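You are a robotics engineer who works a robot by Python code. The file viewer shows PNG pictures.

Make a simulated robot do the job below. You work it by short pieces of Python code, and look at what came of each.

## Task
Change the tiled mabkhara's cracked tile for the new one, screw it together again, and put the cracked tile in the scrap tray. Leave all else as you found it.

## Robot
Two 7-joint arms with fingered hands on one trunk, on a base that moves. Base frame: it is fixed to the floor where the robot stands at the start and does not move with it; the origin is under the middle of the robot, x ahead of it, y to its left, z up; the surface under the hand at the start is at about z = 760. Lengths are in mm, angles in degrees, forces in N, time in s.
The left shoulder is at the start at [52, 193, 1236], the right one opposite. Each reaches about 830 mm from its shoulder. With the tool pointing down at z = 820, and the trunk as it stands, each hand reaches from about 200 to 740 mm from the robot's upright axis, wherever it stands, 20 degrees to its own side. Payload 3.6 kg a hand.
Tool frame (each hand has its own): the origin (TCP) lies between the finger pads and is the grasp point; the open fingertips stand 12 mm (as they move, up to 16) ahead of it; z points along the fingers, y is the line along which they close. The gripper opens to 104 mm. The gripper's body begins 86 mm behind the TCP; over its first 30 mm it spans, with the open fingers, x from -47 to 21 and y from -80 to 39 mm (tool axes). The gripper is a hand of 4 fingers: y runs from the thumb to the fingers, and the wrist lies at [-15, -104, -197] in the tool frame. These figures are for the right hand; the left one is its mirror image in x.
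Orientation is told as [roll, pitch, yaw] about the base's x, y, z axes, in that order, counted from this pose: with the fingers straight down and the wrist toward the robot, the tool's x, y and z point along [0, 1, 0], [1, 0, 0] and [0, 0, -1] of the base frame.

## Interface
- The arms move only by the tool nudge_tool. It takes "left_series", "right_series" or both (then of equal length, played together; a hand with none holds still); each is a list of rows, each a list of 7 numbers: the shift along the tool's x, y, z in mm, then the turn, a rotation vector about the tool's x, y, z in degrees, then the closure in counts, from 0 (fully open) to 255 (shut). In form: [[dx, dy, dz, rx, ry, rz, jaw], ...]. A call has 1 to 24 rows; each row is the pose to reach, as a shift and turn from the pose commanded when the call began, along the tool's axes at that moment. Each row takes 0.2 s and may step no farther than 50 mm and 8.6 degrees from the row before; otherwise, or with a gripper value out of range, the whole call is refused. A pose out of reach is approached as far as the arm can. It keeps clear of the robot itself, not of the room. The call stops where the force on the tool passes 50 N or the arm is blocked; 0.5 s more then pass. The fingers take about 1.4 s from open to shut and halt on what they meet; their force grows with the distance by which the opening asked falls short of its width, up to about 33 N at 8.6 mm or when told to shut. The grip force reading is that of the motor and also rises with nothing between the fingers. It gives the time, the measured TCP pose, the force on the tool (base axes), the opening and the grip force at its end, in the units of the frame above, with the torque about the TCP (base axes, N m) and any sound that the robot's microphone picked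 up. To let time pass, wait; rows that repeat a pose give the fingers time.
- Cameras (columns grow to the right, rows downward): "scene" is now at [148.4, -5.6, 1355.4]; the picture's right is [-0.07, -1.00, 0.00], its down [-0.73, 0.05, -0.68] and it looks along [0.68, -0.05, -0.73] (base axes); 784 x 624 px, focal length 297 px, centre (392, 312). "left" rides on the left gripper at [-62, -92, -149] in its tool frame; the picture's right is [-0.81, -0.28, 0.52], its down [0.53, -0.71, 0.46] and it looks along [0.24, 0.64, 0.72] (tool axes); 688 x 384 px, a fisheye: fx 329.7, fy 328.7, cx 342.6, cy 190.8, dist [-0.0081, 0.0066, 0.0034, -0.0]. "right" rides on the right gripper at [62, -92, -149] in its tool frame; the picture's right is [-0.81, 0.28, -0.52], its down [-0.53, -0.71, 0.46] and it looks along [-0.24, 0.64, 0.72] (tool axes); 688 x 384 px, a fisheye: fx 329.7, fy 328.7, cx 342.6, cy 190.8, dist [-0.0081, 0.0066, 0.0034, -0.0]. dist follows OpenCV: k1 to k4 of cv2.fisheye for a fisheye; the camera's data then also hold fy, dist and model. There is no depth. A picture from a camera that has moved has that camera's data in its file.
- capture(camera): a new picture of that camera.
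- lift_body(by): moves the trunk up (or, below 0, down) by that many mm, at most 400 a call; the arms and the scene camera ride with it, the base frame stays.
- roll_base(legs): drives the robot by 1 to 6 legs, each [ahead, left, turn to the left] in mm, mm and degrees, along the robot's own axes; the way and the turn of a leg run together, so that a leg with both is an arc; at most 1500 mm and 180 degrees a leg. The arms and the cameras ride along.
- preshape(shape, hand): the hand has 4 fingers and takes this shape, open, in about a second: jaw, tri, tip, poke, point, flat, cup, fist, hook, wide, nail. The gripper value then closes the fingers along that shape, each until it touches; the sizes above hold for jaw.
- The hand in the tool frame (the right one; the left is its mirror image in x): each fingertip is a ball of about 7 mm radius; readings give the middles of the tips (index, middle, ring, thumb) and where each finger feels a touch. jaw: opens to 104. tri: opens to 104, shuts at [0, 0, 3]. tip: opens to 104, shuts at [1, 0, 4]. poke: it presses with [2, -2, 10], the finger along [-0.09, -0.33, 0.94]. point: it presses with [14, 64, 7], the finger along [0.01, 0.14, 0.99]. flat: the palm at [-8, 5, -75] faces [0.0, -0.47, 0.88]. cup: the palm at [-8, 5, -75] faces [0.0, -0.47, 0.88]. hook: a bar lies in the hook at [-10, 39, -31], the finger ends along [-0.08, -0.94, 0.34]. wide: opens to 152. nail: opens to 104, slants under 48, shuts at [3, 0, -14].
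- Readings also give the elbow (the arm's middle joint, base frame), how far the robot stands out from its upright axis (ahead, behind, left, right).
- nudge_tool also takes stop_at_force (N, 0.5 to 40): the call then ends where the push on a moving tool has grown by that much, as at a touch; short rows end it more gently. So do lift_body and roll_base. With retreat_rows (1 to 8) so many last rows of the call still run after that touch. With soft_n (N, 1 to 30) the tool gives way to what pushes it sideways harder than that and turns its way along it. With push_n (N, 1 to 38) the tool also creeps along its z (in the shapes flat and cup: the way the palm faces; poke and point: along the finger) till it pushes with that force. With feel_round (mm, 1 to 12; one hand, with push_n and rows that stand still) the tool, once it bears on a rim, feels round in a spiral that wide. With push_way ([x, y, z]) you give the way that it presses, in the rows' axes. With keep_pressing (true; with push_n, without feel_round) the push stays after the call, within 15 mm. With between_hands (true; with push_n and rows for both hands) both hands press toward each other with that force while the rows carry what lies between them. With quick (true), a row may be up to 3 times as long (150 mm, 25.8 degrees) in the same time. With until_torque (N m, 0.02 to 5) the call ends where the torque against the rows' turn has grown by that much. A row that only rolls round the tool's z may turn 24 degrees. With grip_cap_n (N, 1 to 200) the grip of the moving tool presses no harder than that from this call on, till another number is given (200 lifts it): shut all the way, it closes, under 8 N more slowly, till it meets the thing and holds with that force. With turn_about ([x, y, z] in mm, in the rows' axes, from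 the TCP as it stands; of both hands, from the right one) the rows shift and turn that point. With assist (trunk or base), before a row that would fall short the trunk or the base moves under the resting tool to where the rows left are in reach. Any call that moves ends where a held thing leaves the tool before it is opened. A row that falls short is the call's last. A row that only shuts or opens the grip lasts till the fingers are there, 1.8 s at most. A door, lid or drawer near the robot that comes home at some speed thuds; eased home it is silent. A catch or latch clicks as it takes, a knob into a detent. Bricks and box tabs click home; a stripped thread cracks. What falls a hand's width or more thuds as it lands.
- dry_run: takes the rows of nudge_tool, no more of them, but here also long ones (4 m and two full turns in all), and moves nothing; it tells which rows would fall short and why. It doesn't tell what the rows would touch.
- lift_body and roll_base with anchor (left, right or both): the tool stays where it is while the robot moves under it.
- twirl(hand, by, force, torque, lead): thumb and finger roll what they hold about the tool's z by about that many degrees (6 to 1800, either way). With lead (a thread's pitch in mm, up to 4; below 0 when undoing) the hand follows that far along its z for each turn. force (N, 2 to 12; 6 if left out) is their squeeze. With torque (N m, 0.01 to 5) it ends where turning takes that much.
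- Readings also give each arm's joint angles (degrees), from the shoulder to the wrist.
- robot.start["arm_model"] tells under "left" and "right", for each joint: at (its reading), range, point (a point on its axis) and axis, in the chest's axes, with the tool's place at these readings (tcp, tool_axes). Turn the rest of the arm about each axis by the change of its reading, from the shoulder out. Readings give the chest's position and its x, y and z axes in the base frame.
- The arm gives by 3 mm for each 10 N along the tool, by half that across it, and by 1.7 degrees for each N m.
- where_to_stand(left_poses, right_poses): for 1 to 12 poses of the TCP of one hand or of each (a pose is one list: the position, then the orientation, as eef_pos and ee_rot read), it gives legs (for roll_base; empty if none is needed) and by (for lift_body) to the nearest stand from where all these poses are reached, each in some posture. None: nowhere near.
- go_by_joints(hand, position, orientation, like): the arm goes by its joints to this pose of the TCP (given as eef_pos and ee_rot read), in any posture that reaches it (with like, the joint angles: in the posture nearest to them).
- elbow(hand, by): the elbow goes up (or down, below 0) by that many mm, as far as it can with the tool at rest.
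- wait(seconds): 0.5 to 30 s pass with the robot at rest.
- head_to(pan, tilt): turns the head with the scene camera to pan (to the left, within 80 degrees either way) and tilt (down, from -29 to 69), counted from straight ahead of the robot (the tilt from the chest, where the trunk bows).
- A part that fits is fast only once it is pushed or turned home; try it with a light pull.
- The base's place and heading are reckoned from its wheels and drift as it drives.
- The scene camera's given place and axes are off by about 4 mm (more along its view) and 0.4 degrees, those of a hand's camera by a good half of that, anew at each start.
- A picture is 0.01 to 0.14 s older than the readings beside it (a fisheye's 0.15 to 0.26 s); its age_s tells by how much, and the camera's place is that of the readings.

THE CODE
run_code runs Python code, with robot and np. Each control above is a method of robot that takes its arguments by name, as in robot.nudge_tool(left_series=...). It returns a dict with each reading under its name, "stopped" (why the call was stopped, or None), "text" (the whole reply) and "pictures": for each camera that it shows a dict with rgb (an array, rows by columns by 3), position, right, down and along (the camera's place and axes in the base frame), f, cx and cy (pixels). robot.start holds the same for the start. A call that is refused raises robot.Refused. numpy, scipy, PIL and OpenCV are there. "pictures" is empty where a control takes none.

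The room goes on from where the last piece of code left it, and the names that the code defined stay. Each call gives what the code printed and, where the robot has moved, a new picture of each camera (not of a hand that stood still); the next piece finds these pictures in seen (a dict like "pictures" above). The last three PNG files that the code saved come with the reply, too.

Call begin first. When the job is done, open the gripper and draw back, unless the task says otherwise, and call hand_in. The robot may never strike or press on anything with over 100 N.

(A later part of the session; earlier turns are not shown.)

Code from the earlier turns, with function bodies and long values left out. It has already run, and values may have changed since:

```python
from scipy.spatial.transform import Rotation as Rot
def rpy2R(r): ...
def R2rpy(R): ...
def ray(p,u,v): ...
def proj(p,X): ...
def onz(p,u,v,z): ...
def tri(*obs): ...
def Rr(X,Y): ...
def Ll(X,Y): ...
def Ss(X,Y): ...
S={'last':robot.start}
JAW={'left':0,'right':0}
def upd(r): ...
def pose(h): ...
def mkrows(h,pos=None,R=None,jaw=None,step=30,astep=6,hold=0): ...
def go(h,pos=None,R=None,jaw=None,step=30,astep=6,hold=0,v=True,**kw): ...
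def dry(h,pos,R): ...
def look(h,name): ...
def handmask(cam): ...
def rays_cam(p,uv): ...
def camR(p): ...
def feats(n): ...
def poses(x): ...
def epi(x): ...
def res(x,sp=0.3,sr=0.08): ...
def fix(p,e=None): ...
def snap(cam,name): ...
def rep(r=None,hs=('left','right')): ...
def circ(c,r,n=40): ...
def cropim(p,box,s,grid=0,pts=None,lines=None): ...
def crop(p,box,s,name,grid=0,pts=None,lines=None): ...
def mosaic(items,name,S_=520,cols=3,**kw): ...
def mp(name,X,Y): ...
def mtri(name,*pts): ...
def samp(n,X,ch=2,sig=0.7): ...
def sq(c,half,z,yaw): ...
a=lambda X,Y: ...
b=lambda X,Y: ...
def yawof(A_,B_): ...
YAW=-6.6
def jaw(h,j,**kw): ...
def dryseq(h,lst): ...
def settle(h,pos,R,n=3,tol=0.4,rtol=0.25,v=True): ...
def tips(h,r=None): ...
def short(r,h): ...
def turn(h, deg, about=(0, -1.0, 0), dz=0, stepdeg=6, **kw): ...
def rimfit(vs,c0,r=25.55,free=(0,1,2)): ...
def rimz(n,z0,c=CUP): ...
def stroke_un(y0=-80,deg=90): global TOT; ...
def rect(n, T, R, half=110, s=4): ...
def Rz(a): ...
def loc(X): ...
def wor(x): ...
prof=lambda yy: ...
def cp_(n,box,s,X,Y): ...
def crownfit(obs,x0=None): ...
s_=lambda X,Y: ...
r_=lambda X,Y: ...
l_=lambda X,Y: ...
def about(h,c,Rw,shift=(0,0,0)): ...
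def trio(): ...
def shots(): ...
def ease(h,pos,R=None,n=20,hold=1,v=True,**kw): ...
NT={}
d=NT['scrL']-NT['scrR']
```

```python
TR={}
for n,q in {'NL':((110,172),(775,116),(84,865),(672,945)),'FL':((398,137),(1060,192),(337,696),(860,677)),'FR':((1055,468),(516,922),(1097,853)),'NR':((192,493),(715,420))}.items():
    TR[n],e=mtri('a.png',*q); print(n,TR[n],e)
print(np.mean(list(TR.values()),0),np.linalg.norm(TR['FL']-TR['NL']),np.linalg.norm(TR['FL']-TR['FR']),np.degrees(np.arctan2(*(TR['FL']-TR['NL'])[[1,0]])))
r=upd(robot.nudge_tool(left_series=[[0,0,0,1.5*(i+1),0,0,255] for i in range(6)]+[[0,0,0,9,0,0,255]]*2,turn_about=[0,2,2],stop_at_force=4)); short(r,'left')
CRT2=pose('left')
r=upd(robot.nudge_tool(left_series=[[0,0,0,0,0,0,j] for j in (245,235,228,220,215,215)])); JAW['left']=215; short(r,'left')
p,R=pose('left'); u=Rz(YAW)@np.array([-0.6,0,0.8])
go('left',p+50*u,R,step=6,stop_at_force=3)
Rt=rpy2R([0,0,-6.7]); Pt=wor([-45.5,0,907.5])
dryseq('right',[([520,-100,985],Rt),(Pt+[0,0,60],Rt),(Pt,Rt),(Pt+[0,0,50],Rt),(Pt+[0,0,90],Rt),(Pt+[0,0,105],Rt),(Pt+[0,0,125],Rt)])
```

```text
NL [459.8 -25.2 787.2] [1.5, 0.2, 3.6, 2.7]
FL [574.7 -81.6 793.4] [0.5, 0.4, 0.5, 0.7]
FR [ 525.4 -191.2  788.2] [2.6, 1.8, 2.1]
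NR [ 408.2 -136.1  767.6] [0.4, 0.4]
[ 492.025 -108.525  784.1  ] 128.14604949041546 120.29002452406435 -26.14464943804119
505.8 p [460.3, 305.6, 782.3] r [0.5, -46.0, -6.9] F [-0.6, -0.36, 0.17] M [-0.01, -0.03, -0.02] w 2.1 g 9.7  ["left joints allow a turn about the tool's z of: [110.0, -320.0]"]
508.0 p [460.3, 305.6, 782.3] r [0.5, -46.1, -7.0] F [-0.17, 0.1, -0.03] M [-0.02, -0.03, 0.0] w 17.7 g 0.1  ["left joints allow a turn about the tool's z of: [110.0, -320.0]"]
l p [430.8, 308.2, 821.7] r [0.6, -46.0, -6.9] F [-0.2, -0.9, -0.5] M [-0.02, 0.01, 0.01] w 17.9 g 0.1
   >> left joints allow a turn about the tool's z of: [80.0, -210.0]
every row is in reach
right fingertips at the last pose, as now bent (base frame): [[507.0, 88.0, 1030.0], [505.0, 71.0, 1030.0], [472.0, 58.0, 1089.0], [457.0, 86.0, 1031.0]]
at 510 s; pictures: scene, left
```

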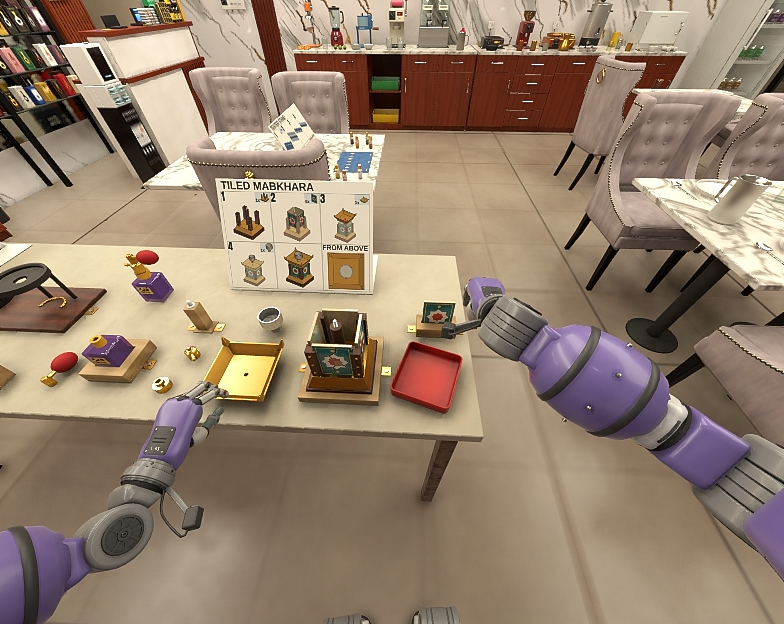

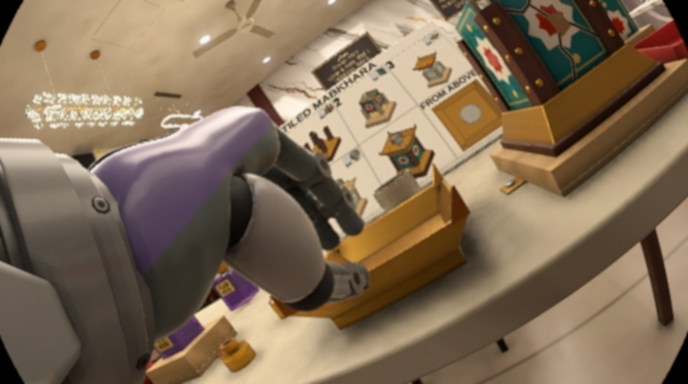

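```python
go('left',[440,305,920],[0,-40,-10],step=20)
Pl=np.array([522,240,945.]); Rl=rpy2R([0,-36,-72]); print(loc(Pl+Rl@np.array([-62,-92,-149.])))
dryseq('left',[(Pl,Rl)])
go('left',Pl,Rl,step=20,jaw=110,hold=1); print(S['last']['left_joint angles'])
go('right',[520,-100,985],Rt,step=25)
go('right',Pt+[0,0,60],Rt,step=25,jaw=218)
go('right',Pt+[0,0,28],Rt,step=10,hold=2); print(S['last']['right_fingertips'],S['last']['right_joint angles'])
look('left','t0l'); snap('right','t0r')
def tileL(x=-44.5,z0=814.5,z1=914.5,y=0):
    return [[wor([x+d,y+36.8,z1]),wor([x+d,y-36.8,z1]),wor([x+d,y-36.8,z0]),wor([x+d,y+36.8,z0]),wor([x+d,y+36.8,z1])] for d in (-2.5,2.5)]
mosaic([('t0l',wor([-40,0,910]),80),('t0r',wor([-45,0,900]),80)],'a.png',S_=760,cols=2,lines=tileL(),pts=tips('right'))
```

```text
l p [441.5, 306.9, 920.4] r [-0.1, -40.0, -10.1] F [-0.6, -0.1, -0.3] M [-0.01, 0.02, -0.01] w 17.9 g 0.0
   >> left joints allow a turn about the tool's z of: [40.0, -140.0]
[-147.96644016  282.38579572 1011.46728895]
every row is in reach
left fingertips at the last pose, as now bent (base frame): [[517.0, 224.0, 951.0], [534.0, 229.0, 951.0], [533.0, 284.0, 985.0], [517.0, 251.0, 934.0]]
l p [520.2, 240.1, 944.9] r [-0.1, -36.3, -72.0] F [0.1, 0.0, -0.6] M [0.0, 0.01, -0.01] w 58.0 g 0.1
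   >> left joints allow a turn about the tool's z of: [290.0, -50.0]
[49.6, 44.1, -16.8, 70.5, -61.6, 75.8, 97.5]
r p [519.7, -100.7, 987.3] r [0.0, -0.3, -6.7] F [0.0, -0.4, 0.4] M [-0.04, -0.01, 0.01] w 34.9 g 0.0
   >> right joints allow a turn about the tool's z of: [20.0, -220.0]
r p [481.6, 81.7, 969.7] r [0.0, 0.2, -6.7] F [0.7, 0.7, 0.3] M [0.0, 0.0, -0.04] w 14.9 g 0.0
   >> right joints allow a turn about the tool's z of: [100.0, -170.0]
r p [483.0, 83.3, 934.5] r [0.1, 0.3, -6.7] F [0.04, 0.13, -0.59] M [-0.05, -0.01, -0.02] w 14.9 g 0.0
   >> right joints allow a turn about the tool's z of: [90.0, -160.0]
[[9.0, 14.6, 4.0], [-9.8, 14.1, 4.6], [-24.6, -7.0, -55.3], [0.0, -15.2, 3.6]] [75.9, 4.8, -70.6, 97.8, 17.5, -102.8, 77.8]
at 521 s; pictures: scene, right, left, a.png
```

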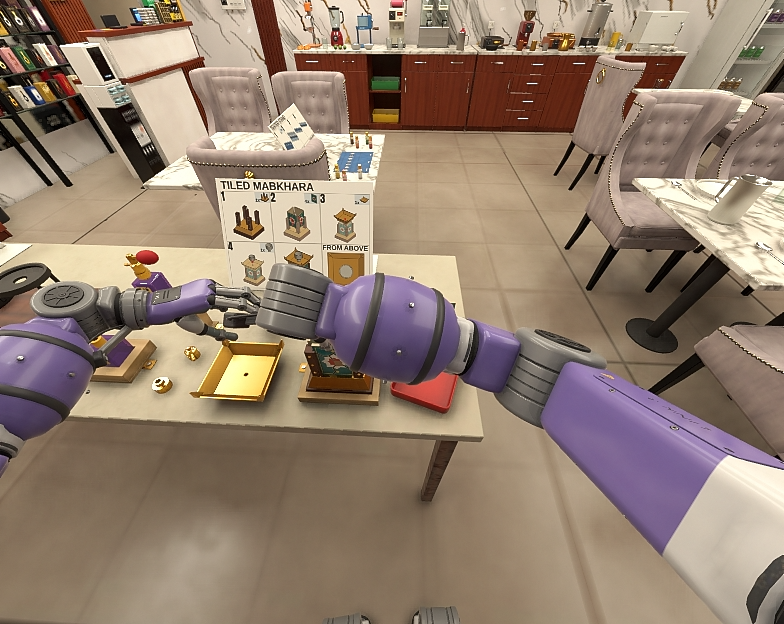

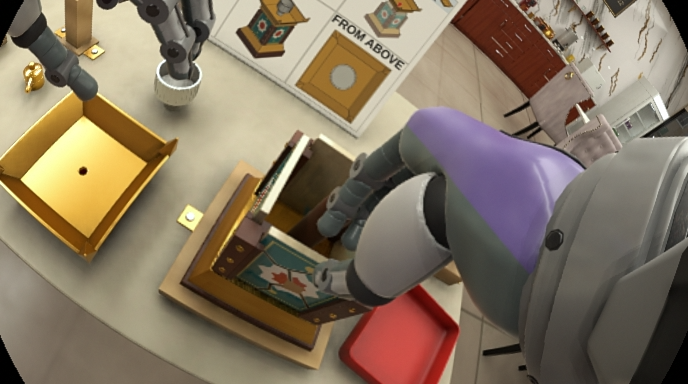

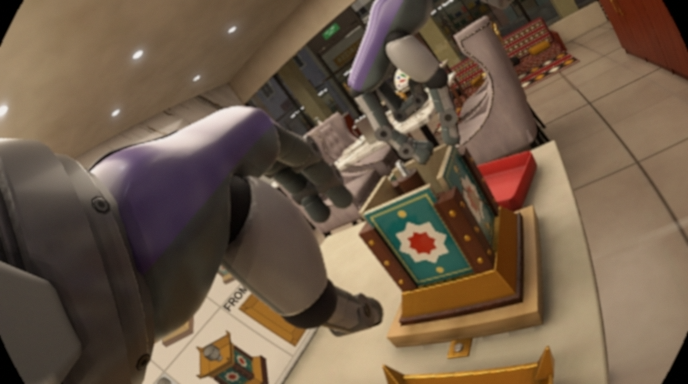

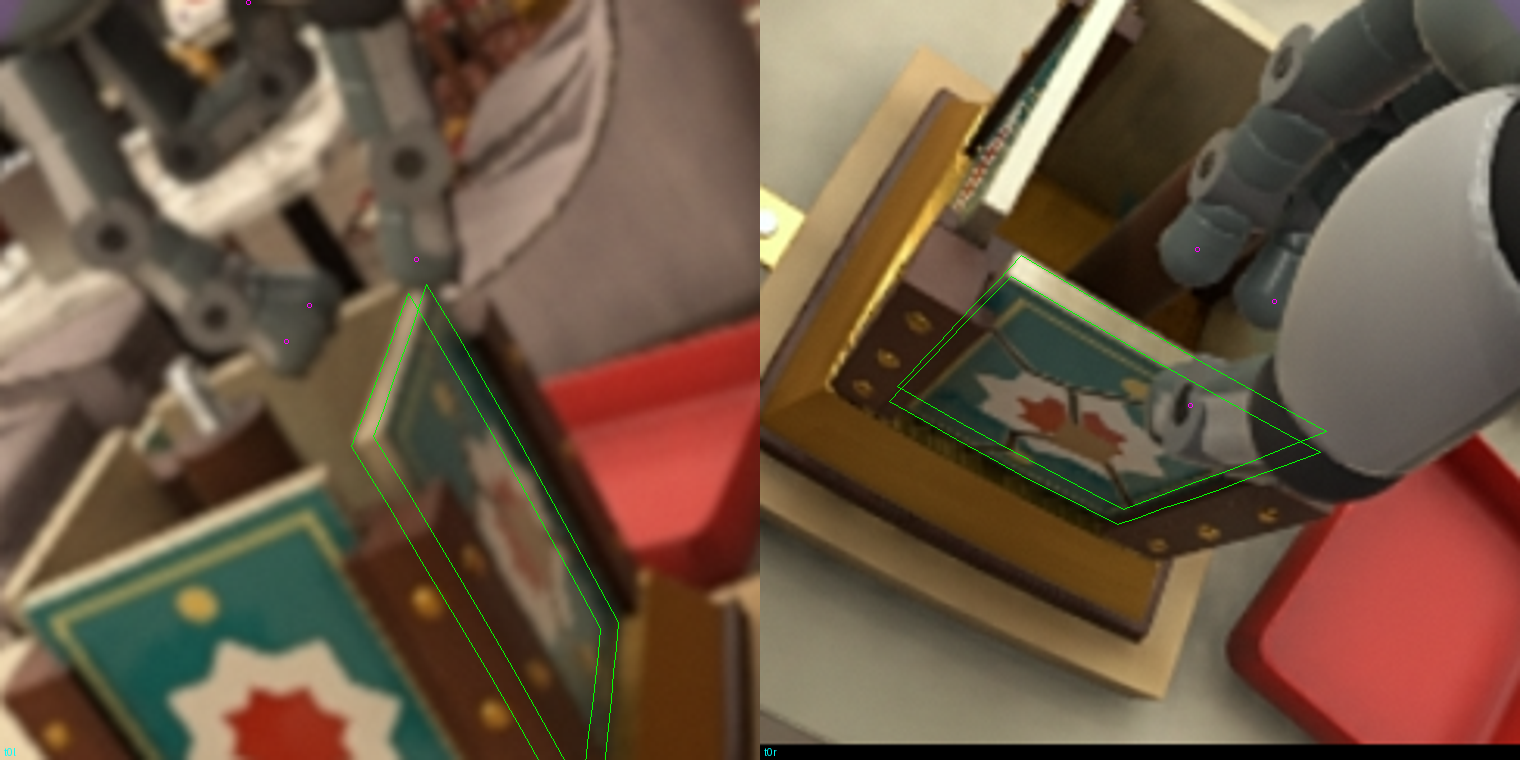

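```python
r=go('right',Pt,Rt,step=3,hold=2,stop_at_force=2.5)
if not r['stopped']:
    settle('right',Pt,Rt,n=2,tol=0.8,rtol=0.4)
    r=upd(robot.nudge_tool(right_series=[[0,0,0,0,0,0,j] for j in (228,236,245,255,255,255,255)],grip_cap_n=8)); JAW['right']=255; rep(r,'right'); print(r['right_fingertips'])
print(loc(pose('right')[0]))
look('left','t1l'); snap('right','t1r')
mosaic([('t1l',wor([-40,0,910]),80),('t1r',wor([-45,0,890]),80)],'a.png',S_=760,cols=2,lines=tileL(),pts=tips('right'))
```

```text
r p [482.5, 82.3, 914.4] r [0.1, -0.2, -6.7] F [-2.8, -0.6, 0.3] M [-0.01, 0.0, -0.02] w 14.5 g 0.1
   >> right_touch: [-, [-5.1, 36.4, -4.4], -, -]
   >> right joints allow a turn about the tool's z of: [90.0, -160.0]
   >> stopped in row 10 (right hand): the force on the tool changed by as much as was asked; the commanded pose now lies on the row's line, as far along as the tool got
[-4.52649665e+01 -3.04645221e-01  9.14400000e+02]
at 524 s; pictures: scene, right, a.png
```

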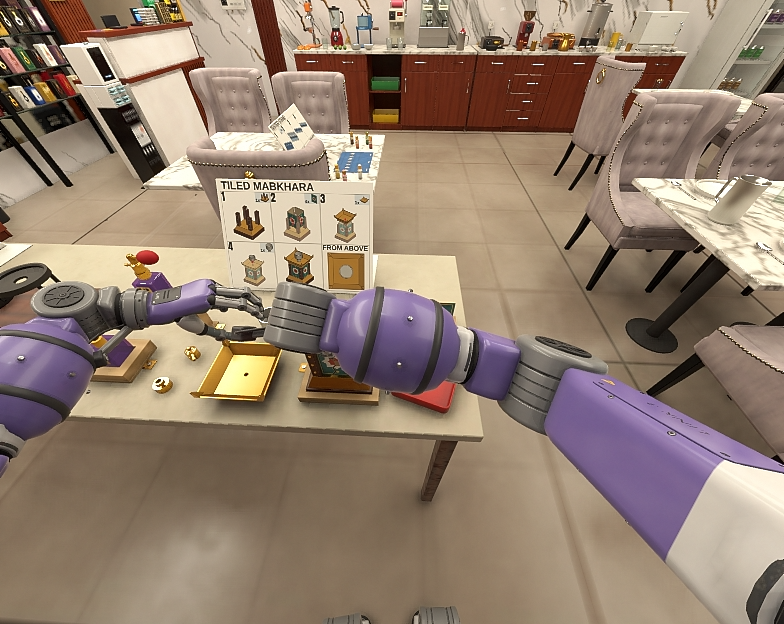

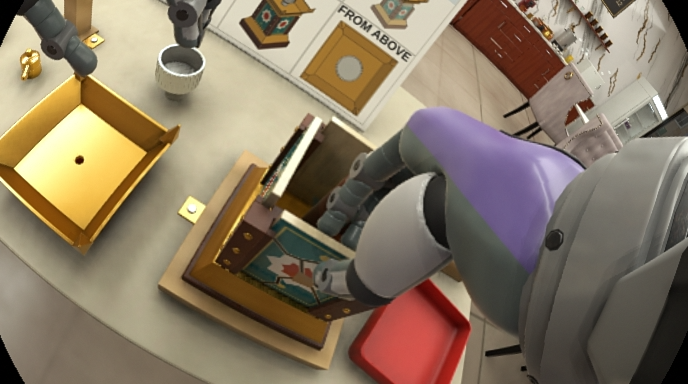

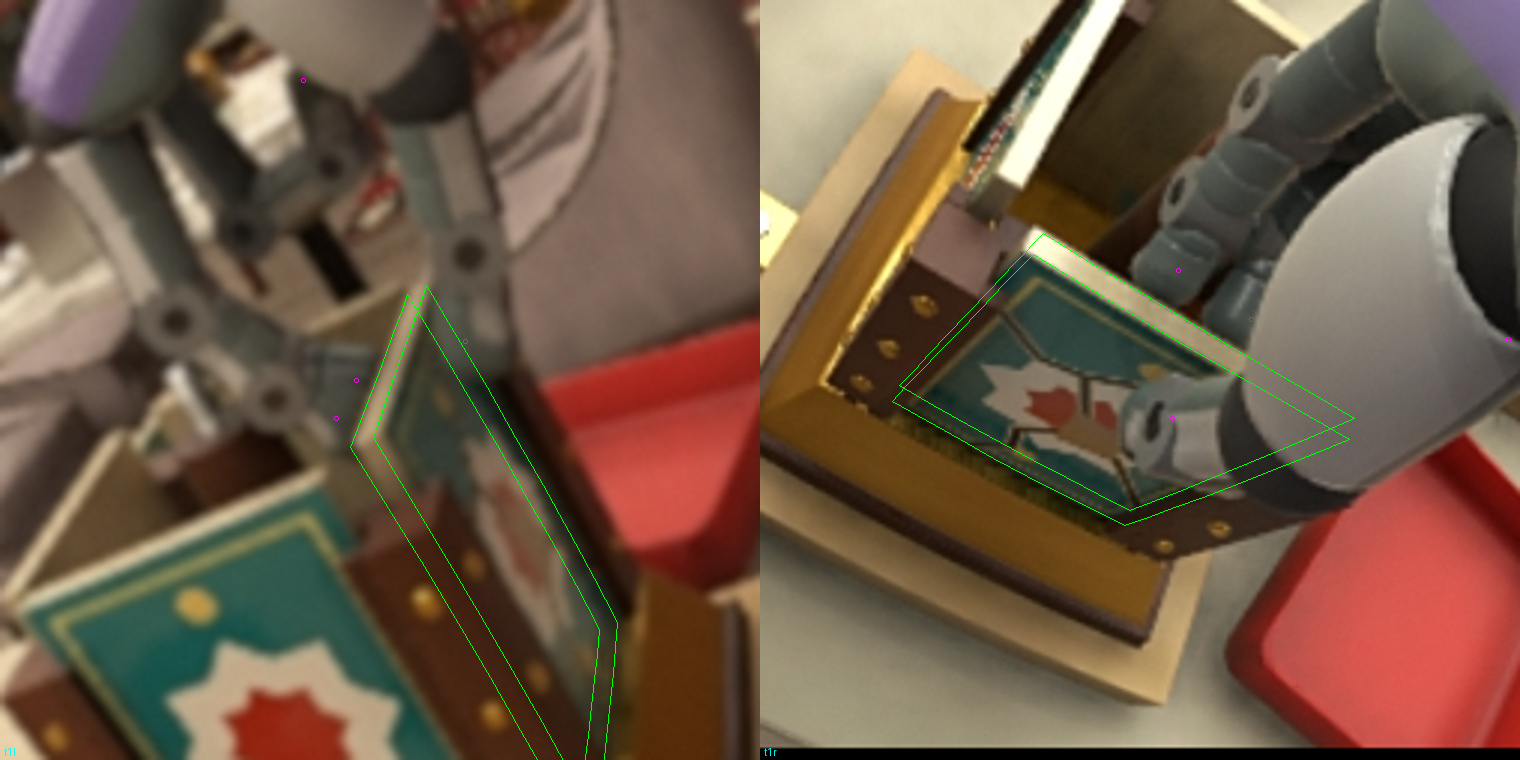

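```python
Pt=wor([-46.8,-4.5,907.5])
go('right',Pt+[0,0,9],Rt,step=2,jaw=226,hold=3)
r=go('right',Pt,Rt,step=1.5,hold=2,stop_at_force=2.5); print(r['right_fingertips'],loc(pose('right')[0]).round(1))
if not r['stopped']:
    r=upd(robot.nudge_tool(right_series=[[0,0,0,0,0,0,j] for j in (236,245,255,255,255,255)],grip_cap_n=8)); JAW['right']=255; rep(r,'right'); print(r['right_fingertips'])
print(loc(pose('right')[0]))
look('left','t1l'); snap('right','t1r')
mosaic([('t1l',wor([-40,0,910]),80),('t1r',wor([-45,0,890]),80)],'a.png',S_=760,cols=2,lines=tileL(),pts=tips('right'))
```

```text
r p [481.8, 78.6, 912.4] r [0.1, -0.2, -6.7] F [-0.33, 0.26, -0.05] M [0.01, 0.04, 0.02] w 11.7 g 0.1
   >> right joints allow a turn about the tool's z of: [90.0, -160.0]
r p [480.1, 78.5, 909.4] r [0.0, 0.2, -6.8] F [-0.14, -0.03, -0.11] M [0.02, 0.0, 0.02] w 11.8 g 0.0
   >> right joints allow a turn about the tool's z of: [90.0, -160.0]
[[9.5, 13.9, 3.7], [-8.7, 12.8, 4.5], [-24.6, -7.0, -55.3], [0.1, -13.7, 2.7]] [-47.2  -4.4 909.4]
r p [480.6, 78.7, 909.0] r [0.0, 0.2, -6.8] F [1.35, 0.2, -0.1] M [0.01, 0.01, 0.03] w 9.0 g 8.0
   >> right_touch: [[7.9, 4.8, 2.6], [-9.3, 5.6, 2.5], -, [-0.6, -1.4, 0.3]]
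   >> right joints allow a turn about the tool's z of: [90.0, -160.0]
[[8.1, 10.6, 3.3], [-9.0, 10.4, 3.8], [-24.8, -4.7, -64.9], [0.5, -6.7, 1.3]]
[-46.738601    -4.09916776 909.        ]
at 529 s; pictures: scene, right, a.png
```

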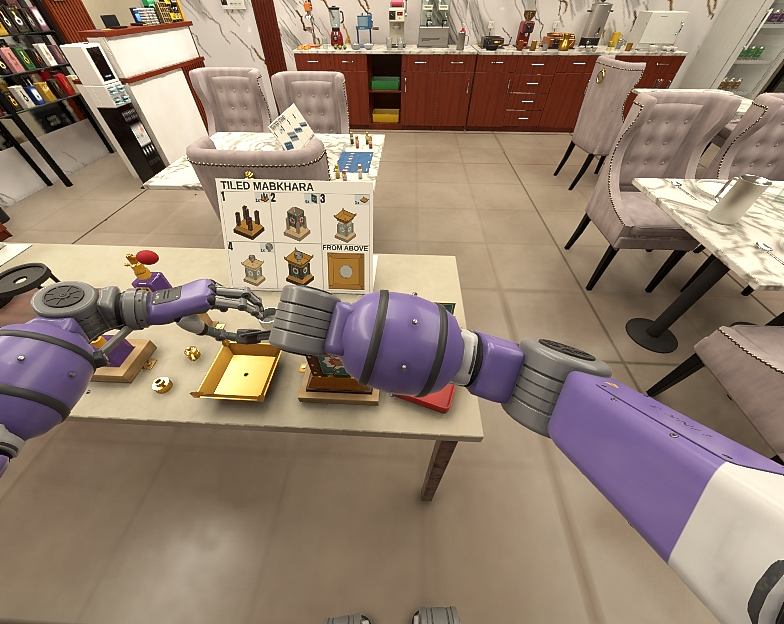

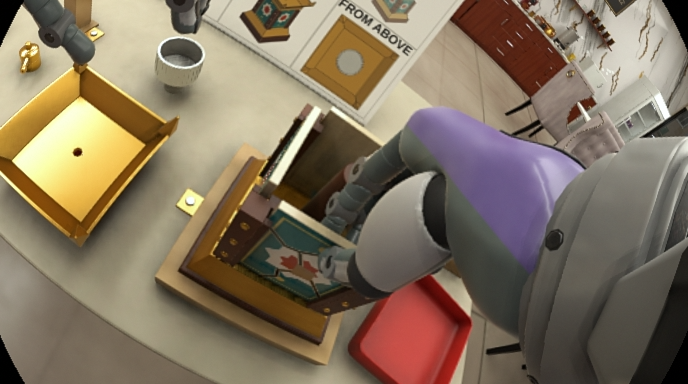

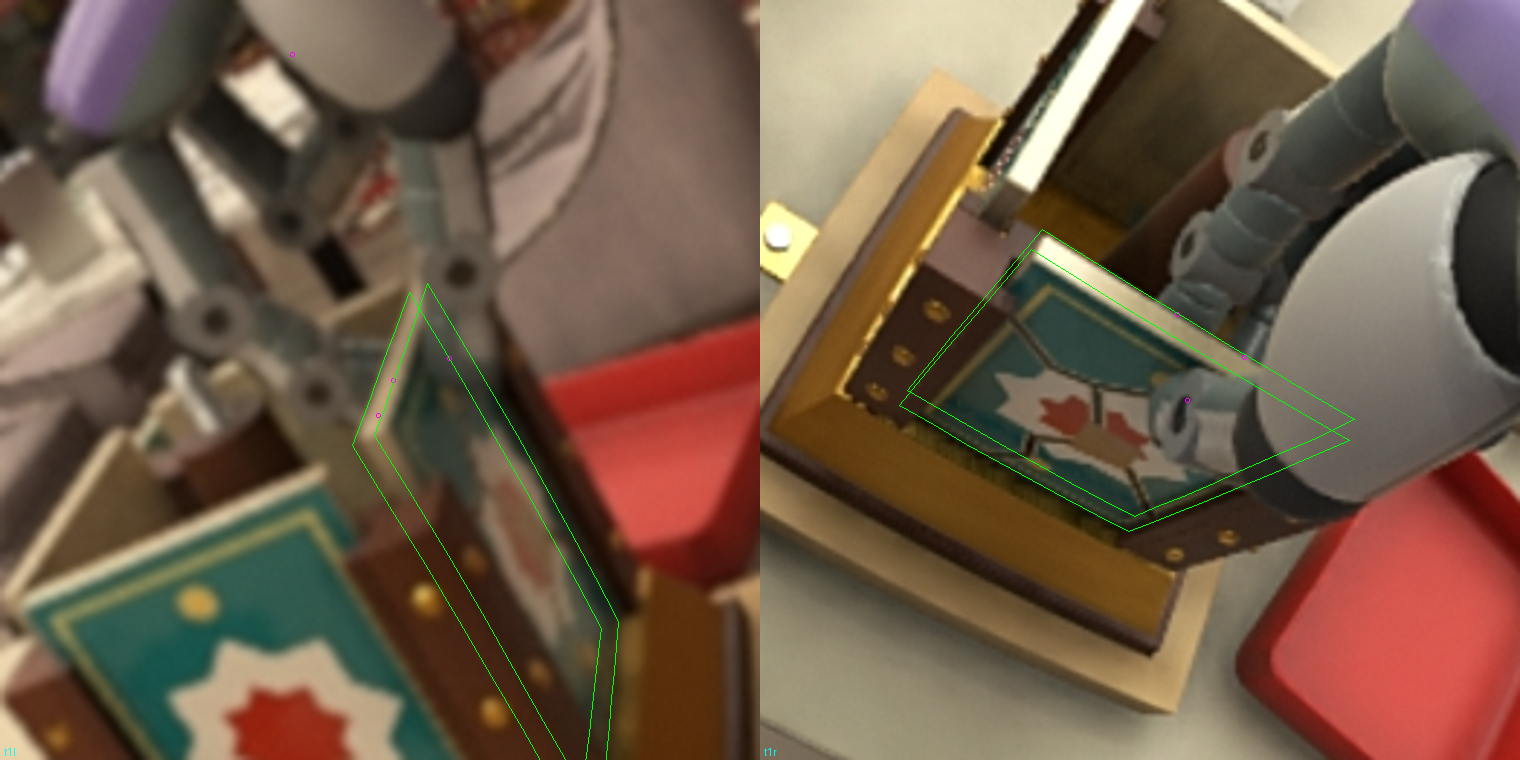

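```python
r=jaw('right',226)
p,R=pose('right')
r=go('right',p+[0,0,-3.5],R,step=1,hold=2,stop_at_force=2.5); print(loc(pose('right')[0]).round(1))
r=upd(robot.nudge_tool(right_series=[[0,0,0,0,0,0,j] for j in (236,245,255,255,255,255)],grip_cap_n=8)); JAW['right']=255; rep(r,'right'); print(r['right_fingertips'])
TG=pose('right'); print(loc(TG[0]).round(1))
log=[]
for dz in (15,40,65,80):
    tgt=wor([-46.2,-4.2,TG[0][2]+dz])
    r=go('right',tgt,Rt,step=4,hold=3,stop_at_force=4); log.append(loc(pose('right')[0]).round(1))
    if r['stopped']: break
print(log)
look('left','t2l'); snap('right','t2r'); dz=pose('right')[0][2]-TG[0][2]
mosaic([('t2l',wor([-40,0,940]),90),('t2r',wor([-45,0,930]),80)],'a.png',S_=760,cols=2,lines=tileL(z0=814.5+dz,z1=914.5+dz))
```

```text
r p [480.1, 79.0, 907.5] r [0.0, 0.2, -6.8] F [0.13, -0.05, 0.03] M [-0.02, -0.04, -0.03] w 11.2 g 0.0
   >> right_touch: [[8.1, 5.3, 2.9], -, -, -]
   >> right joints allow a turn about the tool's z of: [90.0, -160.0]
[-47.3  -3.9 907.5]
r p [480.3, 78.9, 907.3] r [0.0, 0.2, -6.8] F [0.36, 0.01, -0.15] M [0.01, -0.01, 0.0] w 11.0 g 7.6
   >> right_touch: [[9.5, 4.6, 3.2], [-9.0, 5.4, 3.1], -, [0.3, -1.0, 0.6]]
   >> right joints allow a turn about the tool's z of: [90.0, -160.0]
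[[9.0, 10.7, 2.9], [-8.0, 10.8, 3.2], [-24.6, -5.1, -66.1], [-0.3, -7.0, 1.2]]
[-47.1  -3.9 907.3]
r p [480.2, 78.6, 921.0] r [0.0, 0.2, -6.7] F [0.16, 0.41, -1.05] M [0.01, 0.02, 0.04] w 11.1 g 8.3
   >> right_touch: [[9.2, 4.8, 3.2], [-8.8, 4.8, 2.6], -, [0.1, -0.6, 0.9]]
   >> right joints allow a turn about the tool's z of: [90.0, -170.0]
r p [480.8, 78.7, 946.3] r [0.1, -0.2, -6.7] F [0.37, 0.15, -1.23] M [0.02, -0.02, 0.04] w 6.9 g 8.0
   >> right_touch: [[8.0, 5.0, 3.3], [-9.3, 4.7, 2.7], -, [0.2, -0.6, 1.8]]
   >> right joints allow a turn about the tool's z of: [100.0, -170.0]
r p [481.6, 78.4, 973.4] r [0.1, -0.2, -6.7] F [-0.1, 0.21, -0.92] M [-0.04, 0.01, 0.0] w 6.9 g 8.2
   >> right_touch: [[8.9, 5.7, 3.3], [-9.3, 4.0, 2.7], -, [0.3, -0.4, 2.0]]
   >> right joints allow a turn about the tool's z of: [100.0, -170.0]
r p [479.5, 78.6, 987.3] r [-0.5, 0.4, -6.7] F [-0.57, 0.11, -1.37] M [-0.05, -0.03, -0.02] w 6.9 g 7.7
   >> right_touch: [[8.0, 5.2, 3.8], [-9.2, 4.5, 2.8], -, [0.6, -0.9, 2.4]]
   >> right joints allow a turn about the tool's z of: [100.0, -180.0]
[array([-47.1,  -4.2, 921. ]), array([-46.5,  -4.1, 946.3]), array([-45.7,  -4.3, 973.4]), array([-47.8,  -4.3, 987.3])]
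at 542 s; pictures: scene, right, a.png
```

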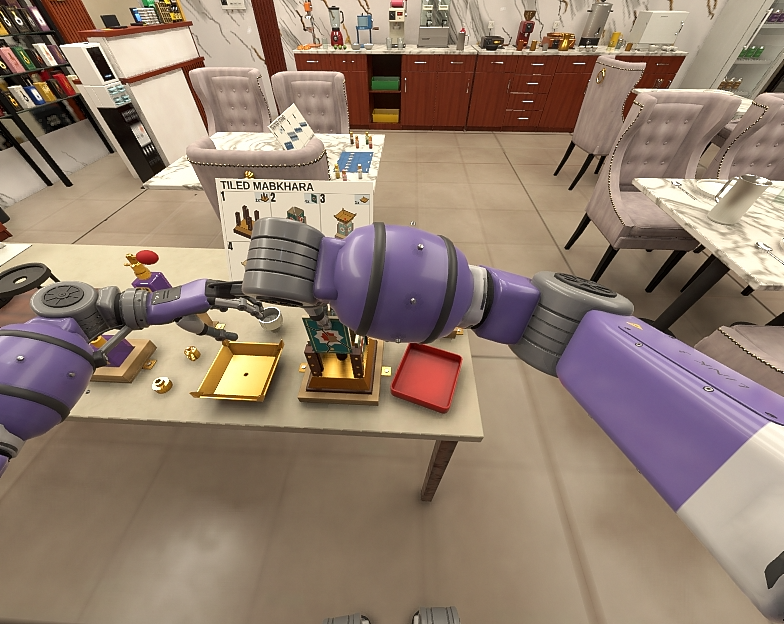

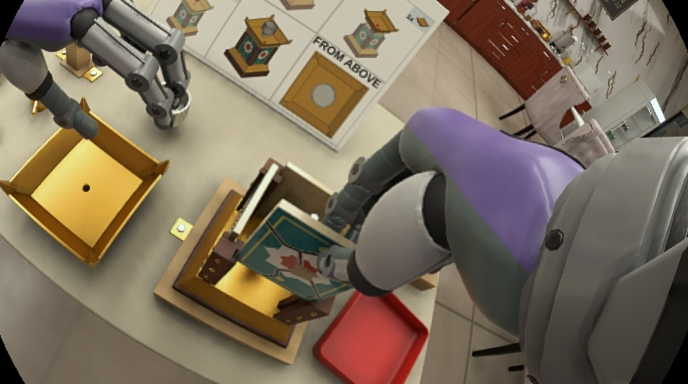

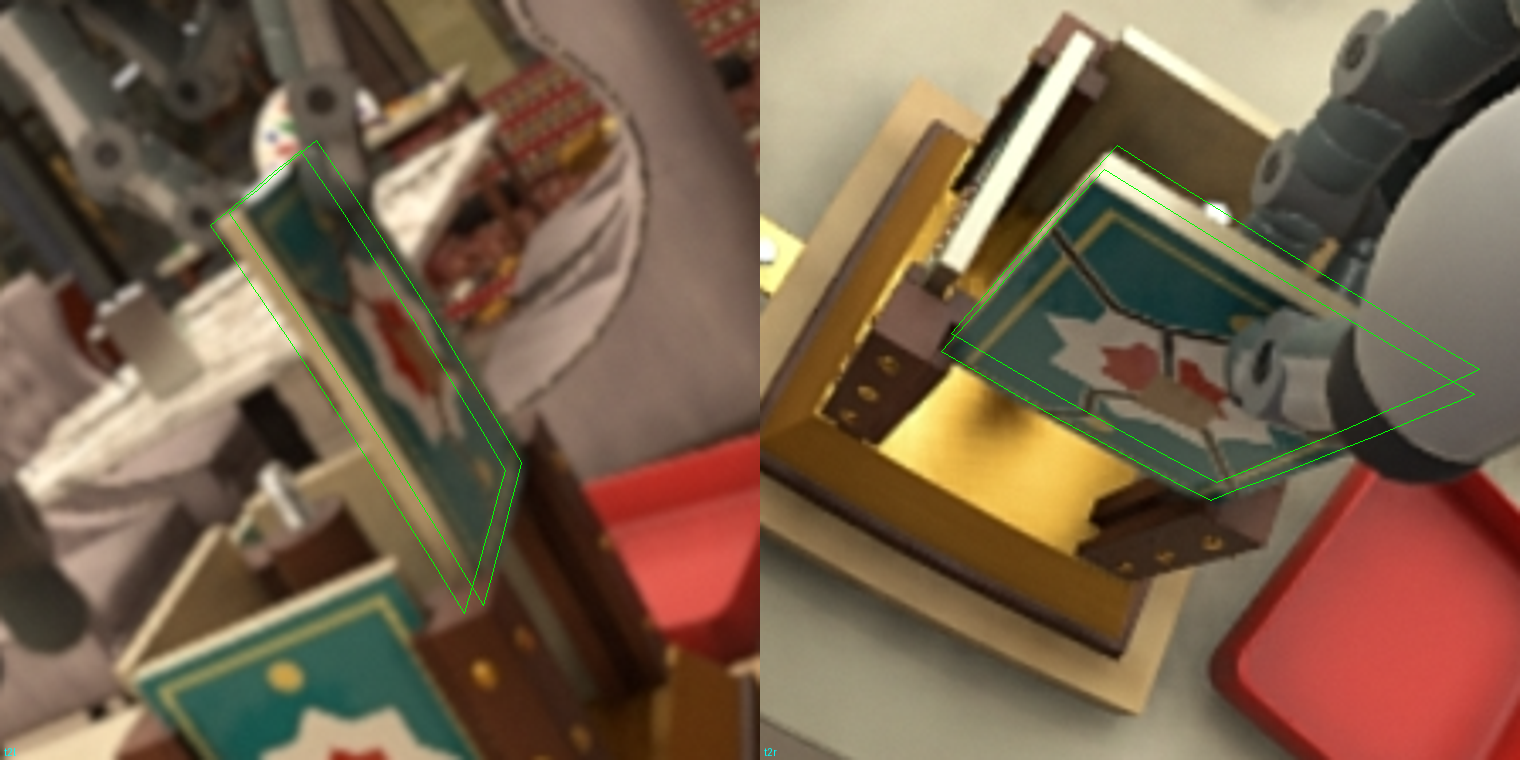

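```python
r=go('right',wor([-46.2,-4.2,TG[0][2]+92]),Rt,step=2,hold=3,stop_at_force=4)
look('left','t3l'); snap('right','t3r'); dz=pose('right')[0][2]-TG[0][2]; print(loc(pose('right')[0]))
mosaic([('t3l',wor([-40,0,940]),90),('t3r',wor([-45,0,930]),80)],'a.png',S_=760,cols=2,lines=tileL(z0=814.5+dz,z1=914.5+dz))
r=go('right',wor([-46.2,-4.2,TG[0][2]+118]),Rt,step=4,hold=2,stop_at_force=4)
look('left','t4l'); snap('right','t4r')
TC=np.array([492.5,-108.5]); TY=-25.5
ax=Rz(TY)[:,0]
def tp(s,z): return np.r_[TC+s*ax[:2],z]
dryseq('right',[(wor([-90,-10,1025]),[0,-10,-6.7]),(tp(-10,1000),[0,-15,TY]),(tp(20,880),[0,-15,TY]),(tp(-10,835),[0,-40,TY]),(tp(-30,803),[0,-62,TY])])
```

```text
r p [482.3, 77.5, 999.3] r [0.0, -0.1, -6.7] F [-0.12, -0.1, -0.99] M [0.02, 0.0, 0.0] w 7.7 g 7.9
   >> right_touch: [[7.8, 4.8, 2.9], [-7.4, 4.6, 3.3], -, [-0.3, -0.9, 2.2]]
   >> right joints allow a turn about the tool's z of: [100.0, -180.0]
[-45.02277371  -5.00797836 999.2       ]
r p [481.2, 78.1, 1024.4] r [0.0, -0.1, -6.7] F [0.13, 0.05, -1.14] M [-0.01, -0.01, 0.01] w 7.7 g 7.7
   >> right_touch: [[8.1, 4.9, 3.5], [-8.2, 5.4, 2.7], -, [-0.4, -0.9, 2.0]]
   >> right joints allow a turn about the tool's z of: [100.0, -180.0]
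every row is in reach
right fingertips at the last pose, as now bent (base frame): [[476.0, -91.0, 811.0], [469.0, -106.0, 811.0], [401.0, -91.0, 831.0], [465.0, -94.0, 796.0]]
at 547 s; pictures: scene, right, a.png
```

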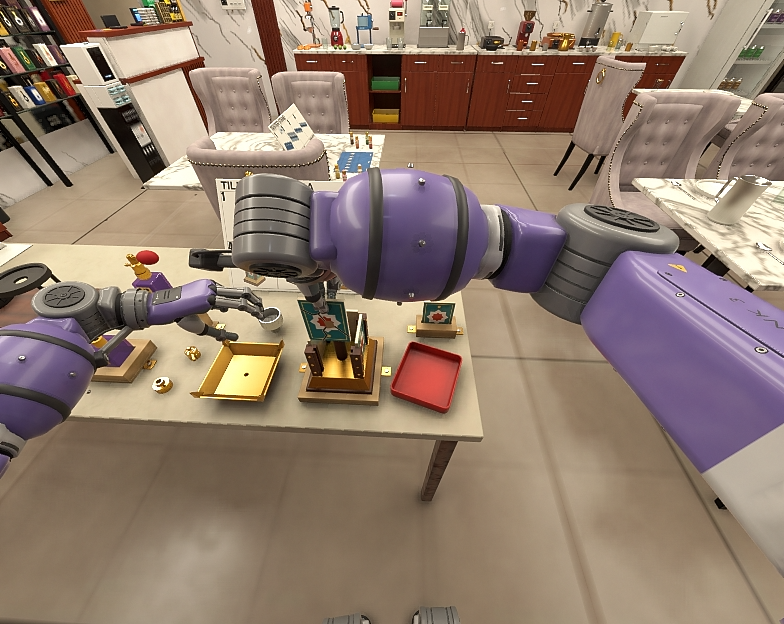

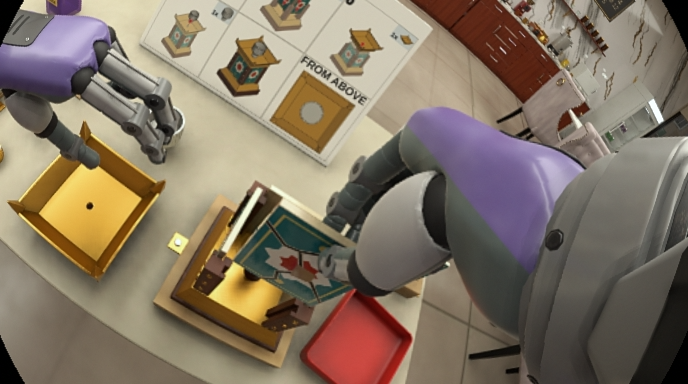

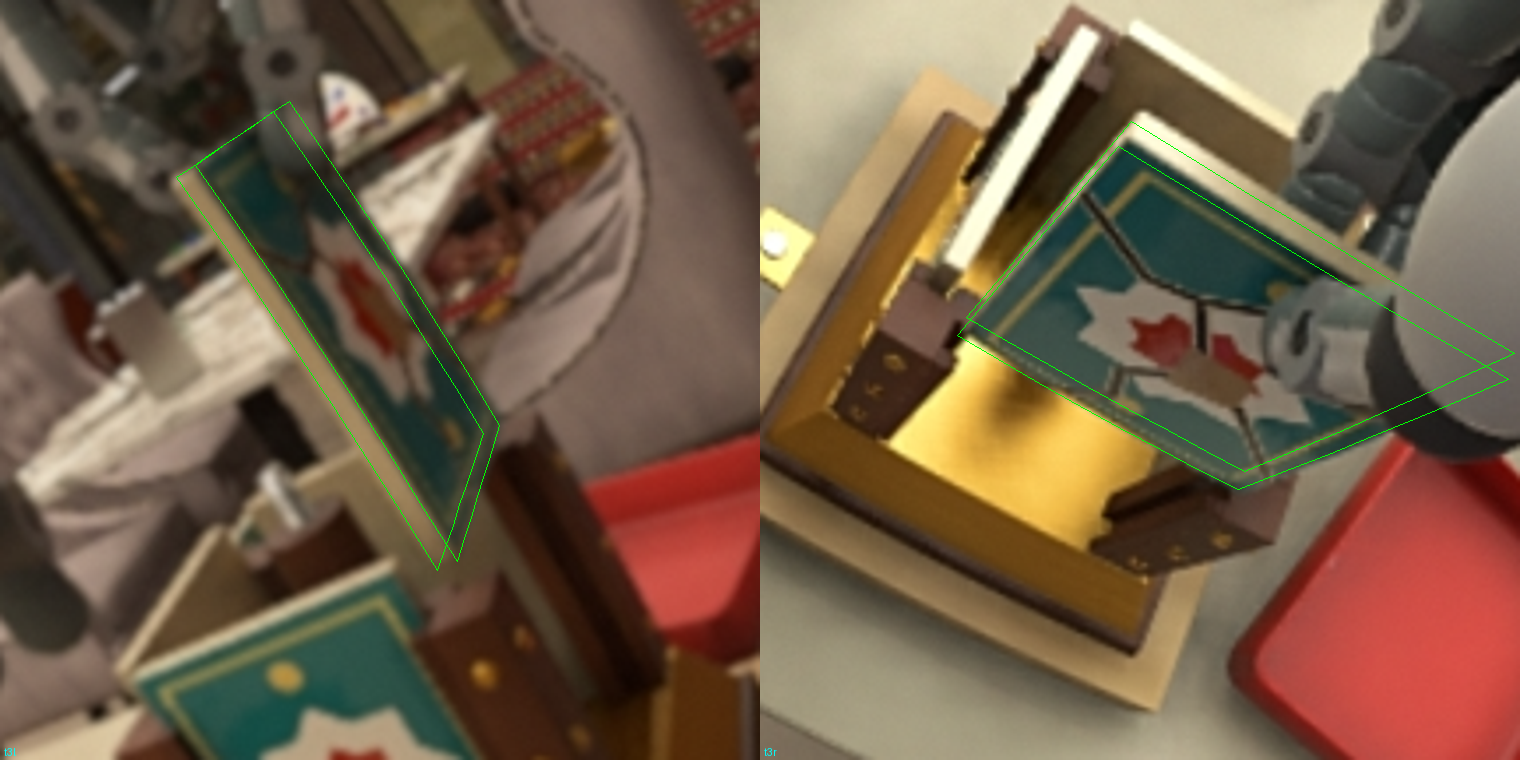

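```python
ease('right',wor([-75,-10,1028]),[0,-4,-6.7],n=7,v=False)
ease('right',tp(0,1005),[0,-15,TY],n=18)
def lay(th,foot=54,dz=0): 
    t=np.radians(th); return tp(foot-92.5*np.sin(t),763+92.5*np.cos(t)+2.5*np.sin(t)+dz)
ease('right',lay(30,dz=18),[0,-30,TY],n=16)
look('right','t5r'); snap('scene','se')
mosaic([('t5r',tp(10,790),110),('se',tp(10,790),130)],'a.png',S_=700,cols=2,lines=[[TR[k]*[1,1,0]+[0,0,786] for k in ('NL','FL','FR','NR','NL')]])
```

```text
r p [491.7, -108.2, 1006.7] r [-0.3, -15.1, -25.3] F [-0.4, -0.2, -0.9] M [0.01, 0.03, -0.01] w 7.9 g 8.4
   >> right_touch: [[9.2, 6.1, 3.0], [-8.2, 5.3, 3.2], -, [0.3, -0.5, 2.4]]
   >> right joints allow a turn about the tool's z of: [60.0, -90.0]
r p [499.1, -110.0, 861.8] r [0.2, -29.9, -25.7] F [0.3, 0.2, -1.7] M [-0.03, -0.01, 0.01] w 8.0 g 8.2
   >> right_touch: [[8.9, 6.2, 1.4], [-8.1, 4.9, 3.3], -, [0.5, -1.5, 2.3]]
   >> right joints allow a turn about the tool's z of: [50.0, -110.0]
at 557 s; pictures: scene, right, a.png
```

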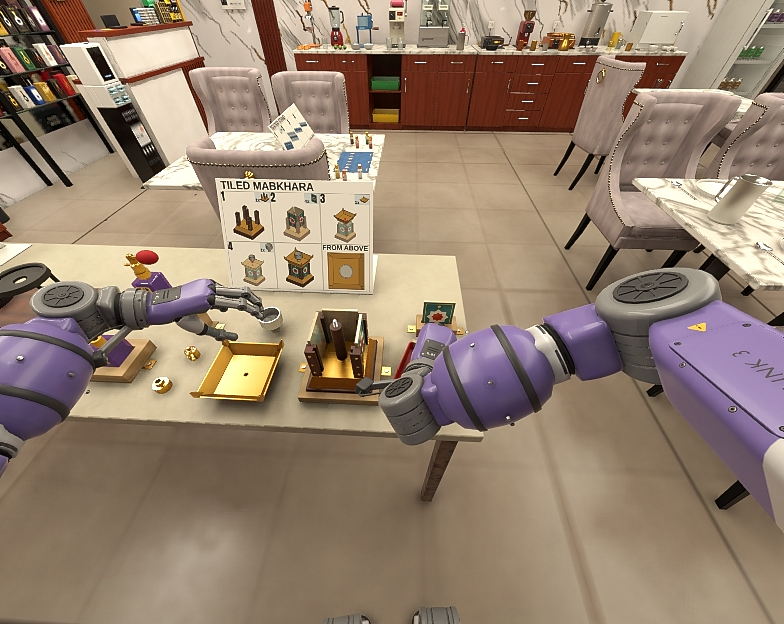

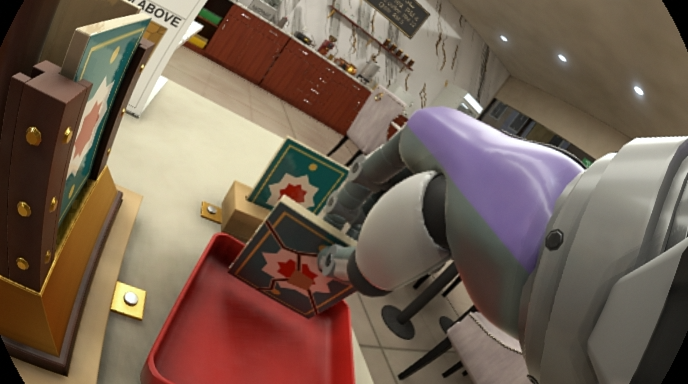

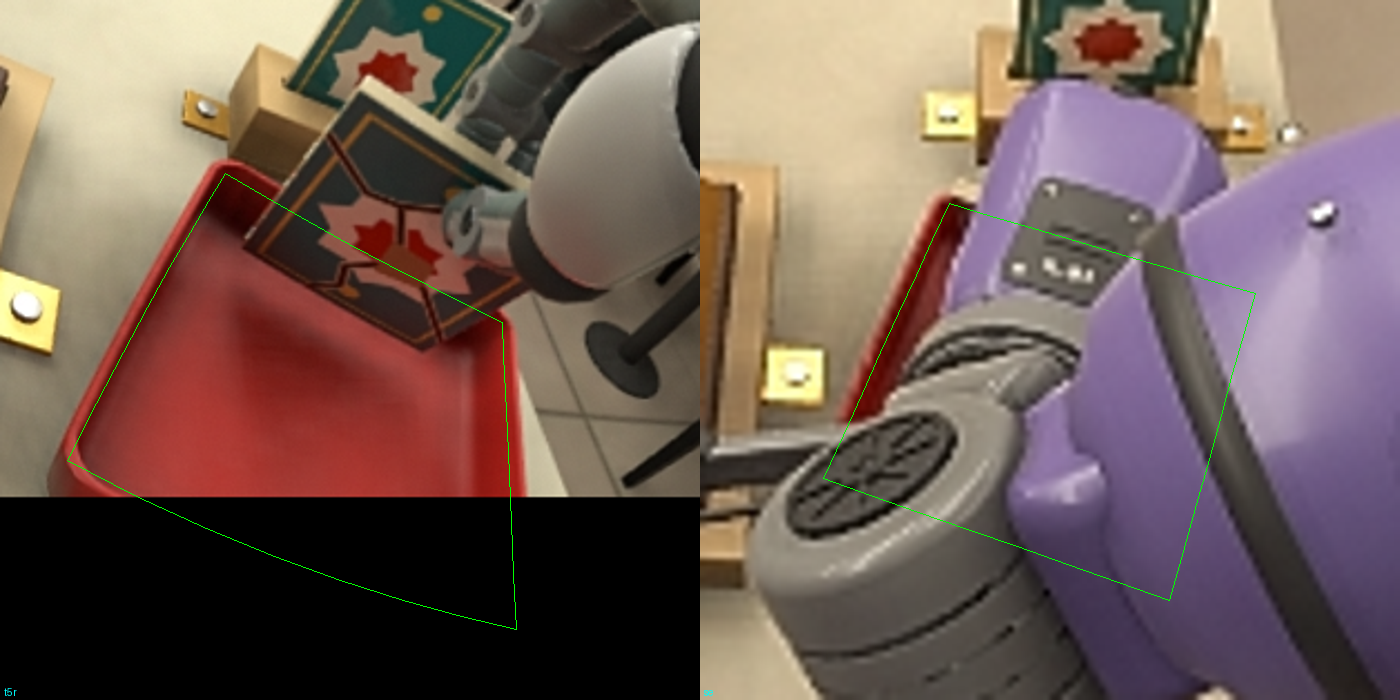

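```python
p,R=pose('right')
for (X,Y) in ((246,243),(422,351)):
    o,d=ray(*mp('a.png',X,Y)); ts=np.arange(100,400,0.2); Q=(o+ts[:,None]*d-p)@R
    k=np.argmin(np.abs(np.hypot(Q[:,1]-2,Q[:,2]-2.5)-90.5)); W=o+ts[k]*d; print(Q[k].round(1),W.round(1),'s',((W[:2]-TC)@ax[:2]).round(1))
r=go('right',p+[0,0,-24]+3*ax,R,step=1.5,stop_at_force=1.5)
r=upd(robot.wait(seconds=0.5)); rep(r,'right'); print((pose('right')[0][:2]-TC)@ax[:2])
snap('right','t6r')
```

```text
[39.8 -8.5 92.3] [551.2 -90.3 777.8] s 45.2
[ 24.8 -63.7 -59.7] [433.  -50.7 882. ] s -78.5
r p [501.8, -111.5, 848.1] r [0.2, -29.9, -25.7] F [-0.7, -0.3, -0.2] M [0.01, 0.0, 0.02] w 8.3 g 7.9
   >> right_touch: [[9.4, 6.0, 3.0], [-8.0, 5.4, 3.2], -, [-0.2, -0.9, 2.4]]
   >> right joints allow a turn about the tool's z of: [50.0, -110.0]
   >> stopped in row 13 (right hand): the force on the tool changed by as much as was asked; the commanded pose now lies on the row's line, as far along as the tool got
r p [501.9, -111.5, 848.1] r [0.2, -29.9, -25.7] F [-0.33, -0.06, -0.2] M [-0.01, 0.0, -0.01] w 8.3 g 7.7
   >> right_touch: [[9.5, 5.9, 3.2], [-8.6, 4.5, 3.1], -, [0.2, -0.6, 1.6]]
9.775834963313553
at 560 s; pictures: scene, right
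```

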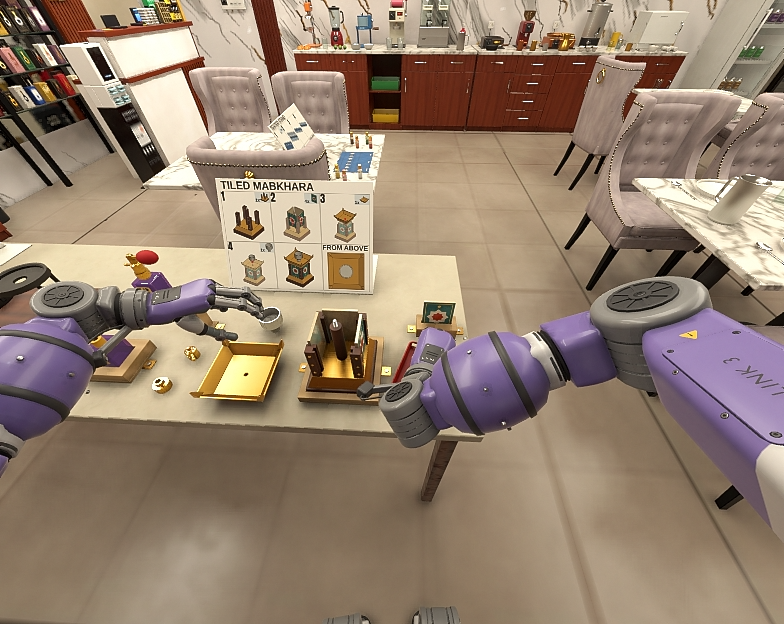

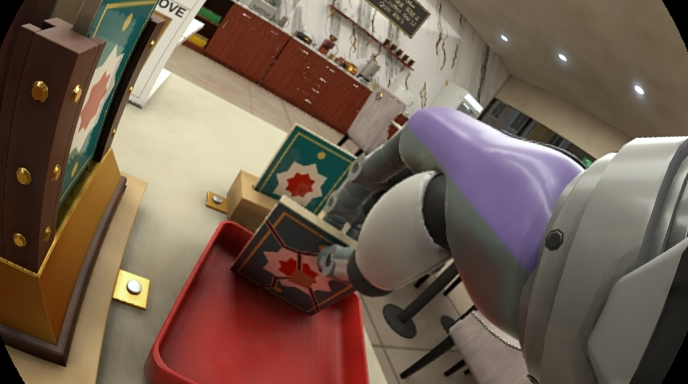

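```python
def path(h,poses,hold=1,**kw):
    p0,Rc=pose(h); rows=[]
    for q in poses:
        p,R=q[:2]; R=np.array(R,float); R=rpy2R(R) if R.shape==(3,) else R
        rows.append(list(map(float,np.r_[Rc.T@(np.array(p)-p0),Rot.from_matrix(Rc.T@R).as_rotvec(degrees=True)]))+[q[2] if len(q)>2 else JAW[h]])
    rows+=[rows[-1]]*hold
    r=upd(robot.nudge_tool(**{h+'_series':rows},**kw)); JAW[h]=rows[-1][6]; rep(r,h); return r
r=path('right',[(lay(25+43*t,foot=50+3*t,dz=0.3),[0,-30-19*t,TY]) for t in np.linspace(0.05,1,20)],hold=2,stop_at_force=3)
print(r['right_fingertips'],r['right_joint angles'])
look('right','t7r'); snap('left','t7l')
```

```text
r p [462.6, -95.1, 798.5] r [0.2, -49.1, -25.8] F [-0.37, -0.22, 0.52] M [-0.04, -0.07, 0.0] w 6.0 g 7.9
   >> right_touch: [[9.2, 4.8, 4.4], [-9.5, 4.8, 6.6], -, [0.3, -3.2, -1.0]]
   >> right joints allow a turn about the tool's z of: [110.0, -320.0]
[[9.0, 10.0, 2.6], [-8.8, 10.6, 2.6], [-25.9, -4.3, -65.7], [1.1, -7.9, 3.0]] [66.6, 16.1, -113.8, 87.4, -29.2, -114.0, 125.2]
at 565 s; pictures: scene, right
```

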